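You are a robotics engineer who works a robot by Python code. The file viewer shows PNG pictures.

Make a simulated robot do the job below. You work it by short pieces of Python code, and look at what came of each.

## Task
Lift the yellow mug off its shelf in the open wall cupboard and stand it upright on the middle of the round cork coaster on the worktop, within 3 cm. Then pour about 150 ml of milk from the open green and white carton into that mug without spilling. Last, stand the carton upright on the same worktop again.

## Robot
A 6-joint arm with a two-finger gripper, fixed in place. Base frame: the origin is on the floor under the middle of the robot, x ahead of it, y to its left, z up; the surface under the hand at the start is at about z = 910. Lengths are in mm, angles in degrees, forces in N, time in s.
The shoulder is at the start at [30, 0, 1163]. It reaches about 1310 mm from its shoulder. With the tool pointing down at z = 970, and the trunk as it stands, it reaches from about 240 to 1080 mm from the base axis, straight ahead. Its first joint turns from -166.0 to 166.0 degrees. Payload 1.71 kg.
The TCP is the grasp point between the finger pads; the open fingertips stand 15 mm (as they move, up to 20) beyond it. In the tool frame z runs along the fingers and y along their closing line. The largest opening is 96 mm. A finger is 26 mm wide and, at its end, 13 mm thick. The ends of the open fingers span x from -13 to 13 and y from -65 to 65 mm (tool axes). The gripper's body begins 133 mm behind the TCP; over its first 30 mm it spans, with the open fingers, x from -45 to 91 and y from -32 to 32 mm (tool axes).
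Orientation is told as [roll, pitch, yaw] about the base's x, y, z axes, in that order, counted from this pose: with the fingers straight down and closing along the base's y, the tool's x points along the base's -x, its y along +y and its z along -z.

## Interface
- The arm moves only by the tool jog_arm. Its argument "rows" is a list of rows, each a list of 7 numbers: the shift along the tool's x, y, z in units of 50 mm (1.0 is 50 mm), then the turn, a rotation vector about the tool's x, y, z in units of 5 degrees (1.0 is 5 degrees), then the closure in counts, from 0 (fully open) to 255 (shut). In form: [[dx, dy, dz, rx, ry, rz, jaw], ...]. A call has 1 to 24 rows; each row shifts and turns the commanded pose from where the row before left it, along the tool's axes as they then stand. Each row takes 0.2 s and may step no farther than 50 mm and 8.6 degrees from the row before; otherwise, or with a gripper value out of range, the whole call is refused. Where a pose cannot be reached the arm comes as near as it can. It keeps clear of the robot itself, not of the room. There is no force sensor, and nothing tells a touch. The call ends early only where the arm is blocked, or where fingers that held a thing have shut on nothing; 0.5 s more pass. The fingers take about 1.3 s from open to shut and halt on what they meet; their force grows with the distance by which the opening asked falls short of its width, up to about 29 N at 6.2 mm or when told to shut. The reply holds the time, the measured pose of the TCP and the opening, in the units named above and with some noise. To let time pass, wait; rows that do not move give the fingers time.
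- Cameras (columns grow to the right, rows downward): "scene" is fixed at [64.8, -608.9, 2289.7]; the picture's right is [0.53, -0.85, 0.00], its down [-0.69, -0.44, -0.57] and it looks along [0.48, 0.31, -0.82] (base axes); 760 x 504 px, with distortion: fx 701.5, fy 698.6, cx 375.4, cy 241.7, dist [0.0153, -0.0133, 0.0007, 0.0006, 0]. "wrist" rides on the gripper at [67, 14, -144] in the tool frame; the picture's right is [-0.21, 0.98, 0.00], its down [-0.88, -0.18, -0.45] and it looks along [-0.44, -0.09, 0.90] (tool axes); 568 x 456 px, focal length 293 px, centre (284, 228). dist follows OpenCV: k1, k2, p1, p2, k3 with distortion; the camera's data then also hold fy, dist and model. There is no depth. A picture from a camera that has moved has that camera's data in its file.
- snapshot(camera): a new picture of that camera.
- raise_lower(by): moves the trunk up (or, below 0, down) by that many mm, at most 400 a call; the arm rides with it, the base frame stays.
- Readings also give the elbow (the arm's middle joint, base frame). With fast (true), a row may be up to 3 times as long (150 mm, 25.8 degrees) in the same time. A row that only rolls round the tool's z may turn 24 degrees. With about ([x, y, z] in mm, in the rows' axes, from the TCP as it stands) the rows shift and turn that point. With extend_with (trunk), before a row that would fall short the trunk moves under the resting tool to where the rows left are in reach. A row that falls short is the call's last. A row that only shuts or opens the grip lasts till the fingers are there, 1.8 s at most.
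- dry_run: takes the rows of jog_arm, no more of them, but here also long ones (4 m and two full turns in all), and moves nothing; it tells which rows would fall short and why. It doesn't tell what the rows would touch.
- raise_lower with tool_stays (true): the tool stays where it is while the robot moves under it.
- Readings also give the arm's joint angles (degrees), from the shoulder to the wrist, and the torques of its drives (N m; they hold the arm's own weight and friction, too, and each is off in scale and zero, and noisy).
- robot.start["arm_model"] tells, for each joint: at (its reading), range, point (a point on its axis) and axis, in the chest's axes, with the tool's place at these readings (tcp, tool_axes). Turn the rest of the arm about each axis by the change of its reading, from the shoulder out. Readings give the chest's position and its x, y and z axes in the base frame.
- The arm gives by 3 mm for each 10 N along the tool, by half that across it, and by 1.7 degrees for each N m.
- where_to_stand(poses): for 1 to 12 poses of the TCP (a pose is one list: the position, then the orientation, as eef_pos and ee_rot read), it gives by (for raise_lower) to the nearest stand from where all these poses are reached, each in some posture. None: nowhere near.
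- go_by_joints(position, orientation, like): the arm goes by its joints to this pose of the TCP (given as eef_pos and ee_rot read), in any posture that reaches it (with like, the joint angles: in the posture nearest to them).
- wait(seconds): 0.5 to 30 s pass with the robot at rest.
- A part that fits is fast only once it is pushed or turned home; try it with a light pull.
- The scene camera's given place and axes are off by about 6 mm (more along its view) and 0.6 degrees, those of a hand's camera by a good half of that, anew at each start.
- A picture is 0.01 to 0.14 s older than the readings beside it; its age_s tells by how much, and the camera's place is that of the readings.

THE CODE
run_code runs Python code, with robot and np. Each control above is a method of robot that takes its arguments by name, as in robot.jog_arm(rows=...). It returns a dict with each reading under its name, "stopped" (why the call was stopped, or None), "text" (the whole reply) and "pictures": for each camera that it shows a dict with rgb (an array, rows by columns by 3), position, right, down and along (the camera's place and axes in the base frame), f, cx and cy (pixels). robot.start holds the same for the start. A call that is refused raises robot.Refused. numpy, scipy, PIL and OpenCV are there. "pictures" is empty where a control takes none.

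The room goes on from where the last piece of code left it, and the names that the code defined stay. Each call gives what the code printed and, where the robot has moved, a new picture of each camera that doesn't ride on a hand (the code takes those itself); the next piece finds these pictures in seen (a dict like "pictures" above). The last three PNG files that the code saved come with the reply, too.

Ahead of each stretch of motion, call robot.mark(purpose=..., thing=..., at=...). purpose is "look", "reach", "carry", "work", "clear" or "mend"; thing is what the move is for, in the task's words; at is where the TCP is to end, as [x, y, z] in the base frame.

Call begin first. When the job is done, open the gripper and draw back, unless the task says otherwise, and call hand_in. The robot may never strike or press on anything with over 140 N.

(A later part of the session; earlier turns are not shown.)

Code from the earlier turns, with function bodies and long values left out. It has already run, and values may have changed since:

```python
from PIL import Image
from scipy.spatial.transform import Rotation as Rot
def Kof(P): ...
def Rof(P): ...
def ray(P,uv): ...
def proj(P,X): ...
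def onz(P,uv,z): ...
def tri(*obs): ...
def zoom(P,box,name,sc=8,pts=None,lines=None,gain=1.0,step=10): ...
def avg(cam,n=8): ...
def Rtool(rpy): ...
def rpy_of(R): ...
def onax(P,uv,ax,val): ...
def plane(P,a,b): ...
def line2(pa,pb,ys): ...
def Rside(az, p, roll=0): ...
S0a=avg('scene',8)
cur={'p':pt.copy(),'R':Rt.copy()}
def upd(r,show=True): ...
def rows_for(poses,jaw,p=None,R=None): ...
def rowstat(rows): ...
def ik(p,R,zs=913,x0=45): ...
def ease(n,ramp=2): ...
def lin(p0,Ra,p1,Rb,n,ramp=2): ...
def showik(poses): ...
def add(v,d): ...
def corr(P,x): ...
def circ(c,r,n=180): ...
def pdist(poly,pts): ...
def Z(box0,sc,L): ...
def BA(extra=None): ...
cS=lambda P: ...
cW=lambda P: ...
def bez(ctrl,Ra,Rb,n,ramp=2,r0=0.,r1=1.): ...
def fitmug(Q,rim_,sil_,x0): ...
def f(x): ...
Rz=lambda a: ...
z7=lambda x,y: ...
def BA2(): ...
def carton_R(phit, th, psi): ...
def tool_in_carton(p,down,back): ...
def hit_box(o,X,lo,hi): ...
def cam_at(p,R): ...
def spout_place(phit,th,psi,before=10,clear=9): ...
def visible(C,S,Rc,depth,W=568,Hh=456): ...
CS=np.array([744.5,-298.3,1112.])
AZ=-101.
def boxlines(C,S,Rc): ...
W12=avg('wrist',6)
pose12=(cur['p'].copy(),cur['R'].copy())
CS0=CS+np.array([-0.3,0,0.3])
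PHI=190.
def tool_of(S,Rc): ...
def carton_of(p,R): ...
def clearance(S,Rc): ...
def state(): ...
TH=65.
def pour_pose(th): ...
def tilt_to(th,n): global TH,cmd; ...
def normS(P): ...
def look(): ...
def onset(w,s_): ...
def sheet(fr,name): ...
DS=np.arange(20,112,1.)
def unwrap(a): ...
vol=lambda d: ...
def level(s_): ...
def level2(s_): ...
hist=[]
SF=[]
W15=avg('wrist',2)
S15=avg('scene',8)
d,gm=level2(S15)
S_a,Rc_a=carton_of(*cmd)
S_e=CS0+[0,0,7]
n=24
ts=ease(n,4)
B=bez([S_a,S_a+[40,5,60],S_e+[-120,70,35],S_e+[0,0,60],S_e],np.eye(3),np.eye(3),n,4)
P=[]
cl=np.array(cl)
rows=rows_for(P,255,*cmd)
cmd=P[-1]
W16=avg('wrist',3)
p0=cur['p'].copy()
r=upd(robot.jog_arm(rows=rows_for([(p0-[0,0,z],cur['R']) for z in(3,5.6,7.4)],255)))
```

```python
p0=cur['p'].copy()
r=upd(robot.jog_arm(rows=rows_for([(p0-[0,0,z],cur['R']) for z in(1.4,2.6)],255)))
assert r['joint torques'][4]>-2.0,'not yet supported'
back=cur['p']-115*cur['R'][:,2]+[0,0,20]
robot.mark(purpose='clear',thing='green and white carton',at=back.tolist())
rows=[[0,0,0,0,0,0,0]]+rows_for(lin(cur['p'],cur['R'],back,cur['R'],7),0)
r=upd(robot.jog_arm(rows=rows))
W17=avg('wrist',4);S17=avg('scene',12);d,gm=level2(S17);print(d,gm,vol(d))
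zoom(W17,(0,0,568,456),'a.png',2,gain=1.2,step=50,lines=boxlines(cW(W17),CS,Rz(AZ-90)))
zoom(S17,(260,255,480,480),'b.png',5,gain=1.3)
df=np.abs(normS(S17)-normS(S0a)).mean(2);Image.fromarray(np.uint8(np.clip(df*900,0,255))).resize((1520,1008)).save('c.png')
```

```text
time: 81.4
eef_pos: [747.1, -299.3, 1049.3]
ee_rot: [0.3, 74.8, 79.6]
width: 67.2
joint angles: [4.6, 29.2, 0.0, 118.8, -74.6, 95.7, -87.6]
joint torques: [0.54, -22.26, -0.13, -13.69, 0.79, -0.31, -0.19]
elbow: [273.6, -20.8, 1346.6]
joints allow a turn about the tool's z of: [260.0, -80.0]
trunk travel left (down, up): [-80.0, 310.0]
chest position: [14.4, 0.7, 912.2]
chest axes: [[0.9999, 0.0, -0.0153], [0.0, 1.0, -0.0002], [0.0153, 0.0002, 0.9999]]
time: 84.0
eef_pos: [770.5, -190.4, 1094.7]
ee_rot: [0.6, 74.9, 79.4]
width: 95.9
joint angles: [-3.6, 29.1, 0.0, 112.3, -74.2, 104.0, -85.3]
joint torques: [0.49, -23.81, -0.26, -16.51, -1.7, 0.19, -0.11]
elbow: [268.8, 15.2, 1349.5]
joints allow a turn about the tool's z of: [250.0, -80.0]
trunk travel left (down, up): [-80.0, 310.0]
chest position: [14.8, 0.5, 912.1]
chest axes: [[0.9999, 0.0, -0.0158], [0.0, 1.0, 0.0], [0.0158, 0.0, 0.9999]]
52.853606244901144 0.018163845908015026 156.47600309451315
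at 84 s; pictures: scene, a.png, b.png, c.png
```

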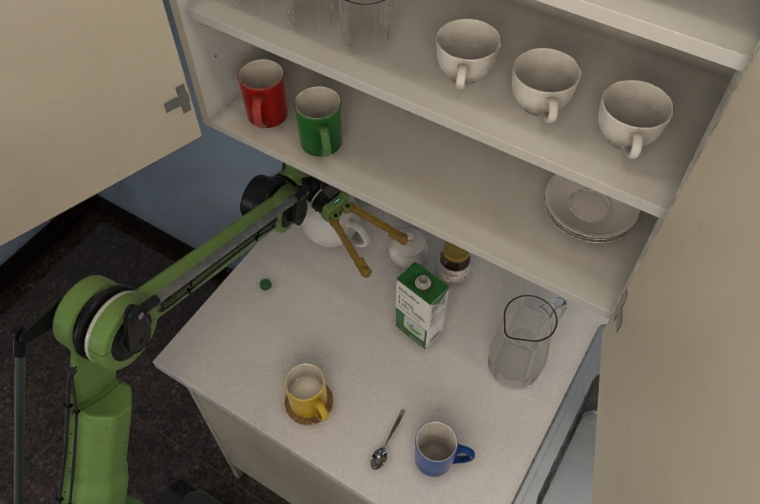

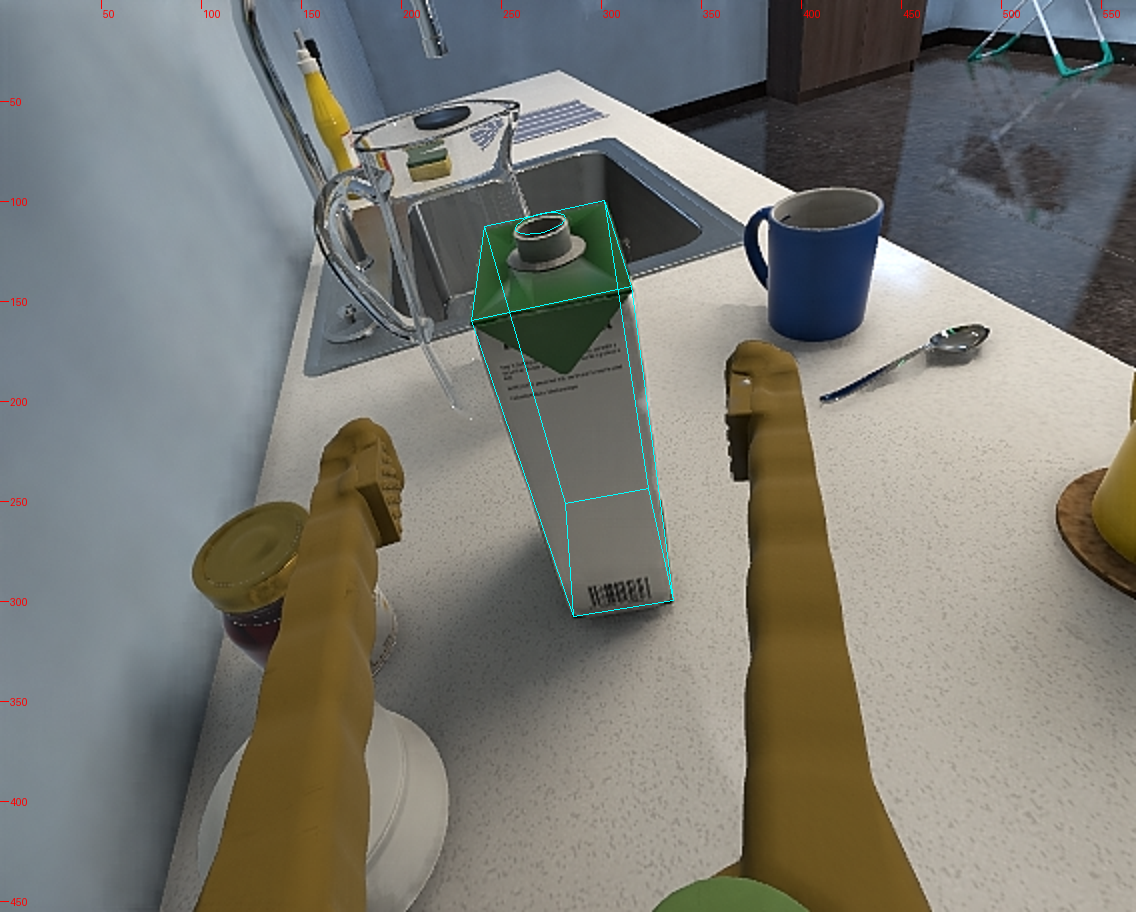

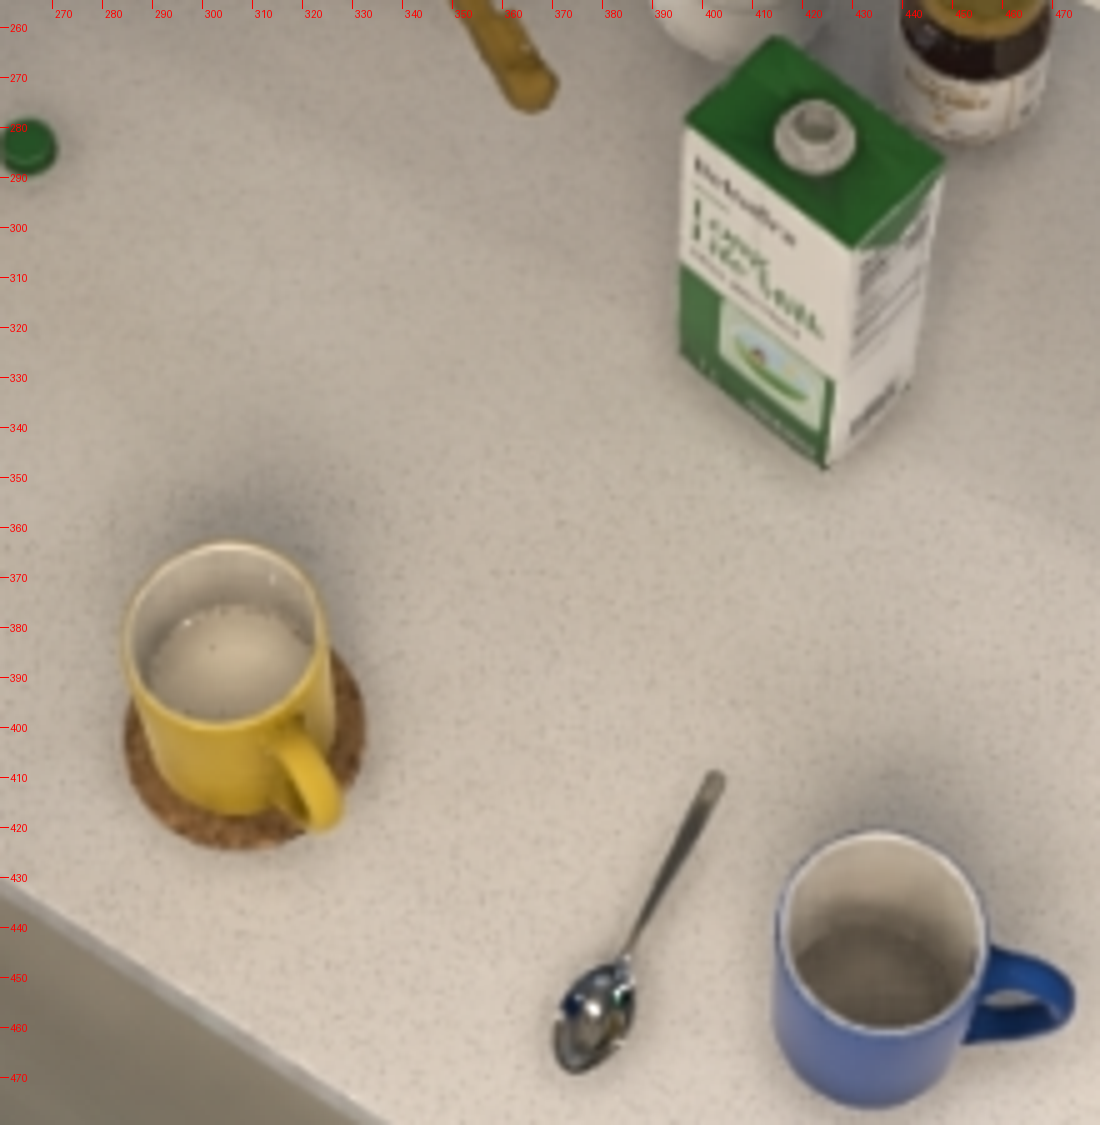

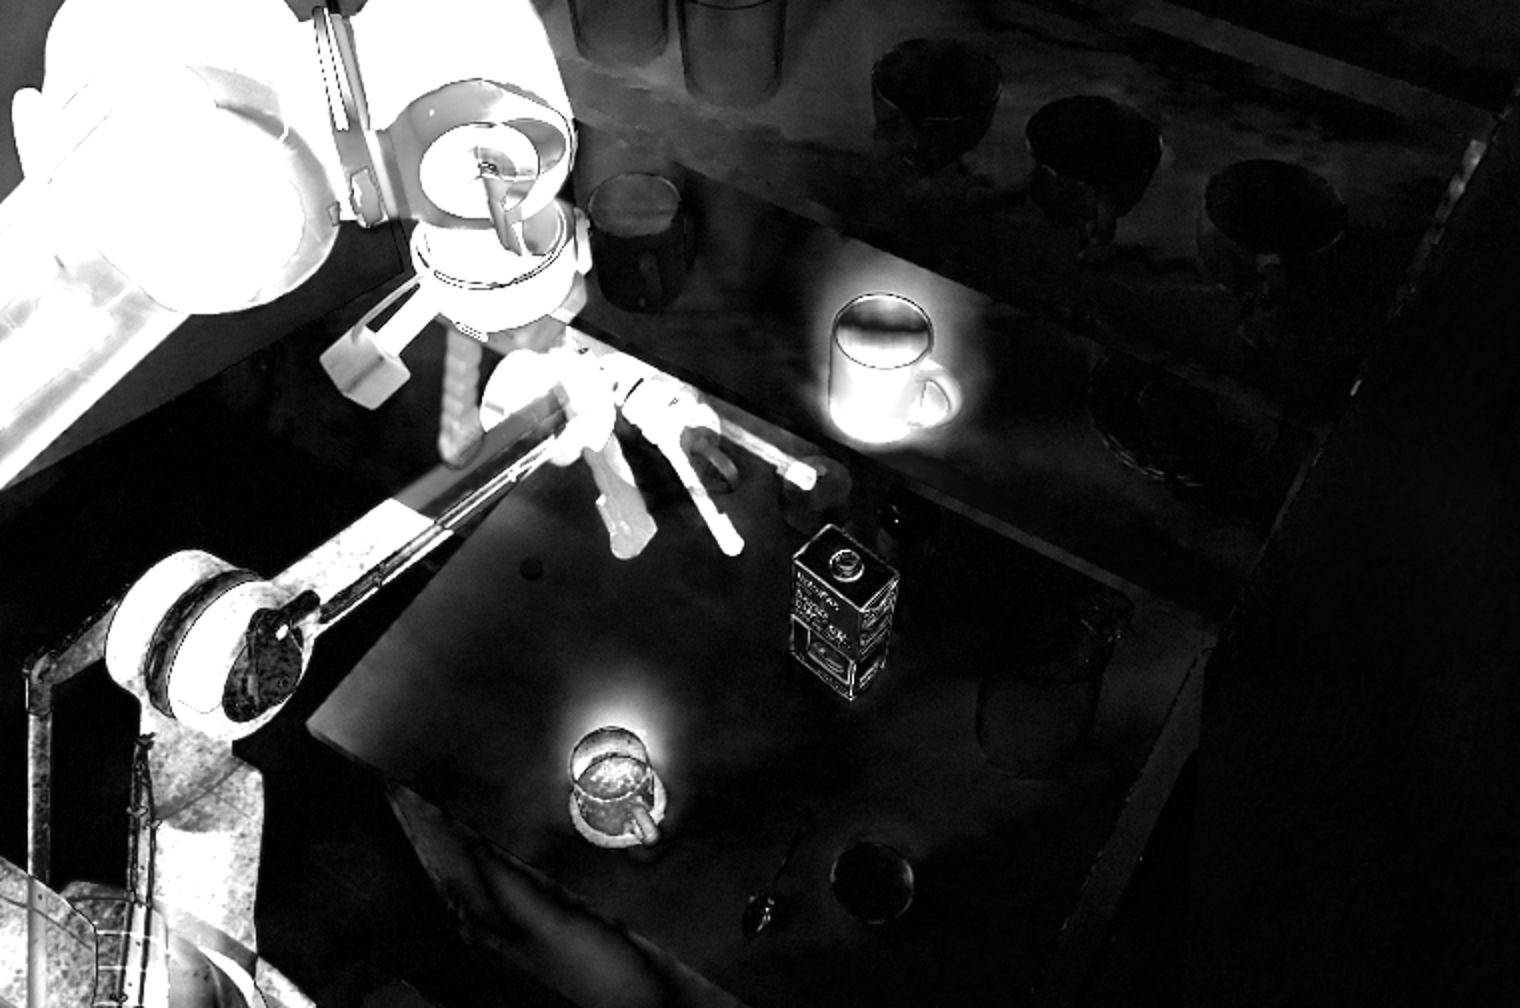

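Request:
hand_in()

```text
Handed in.
```

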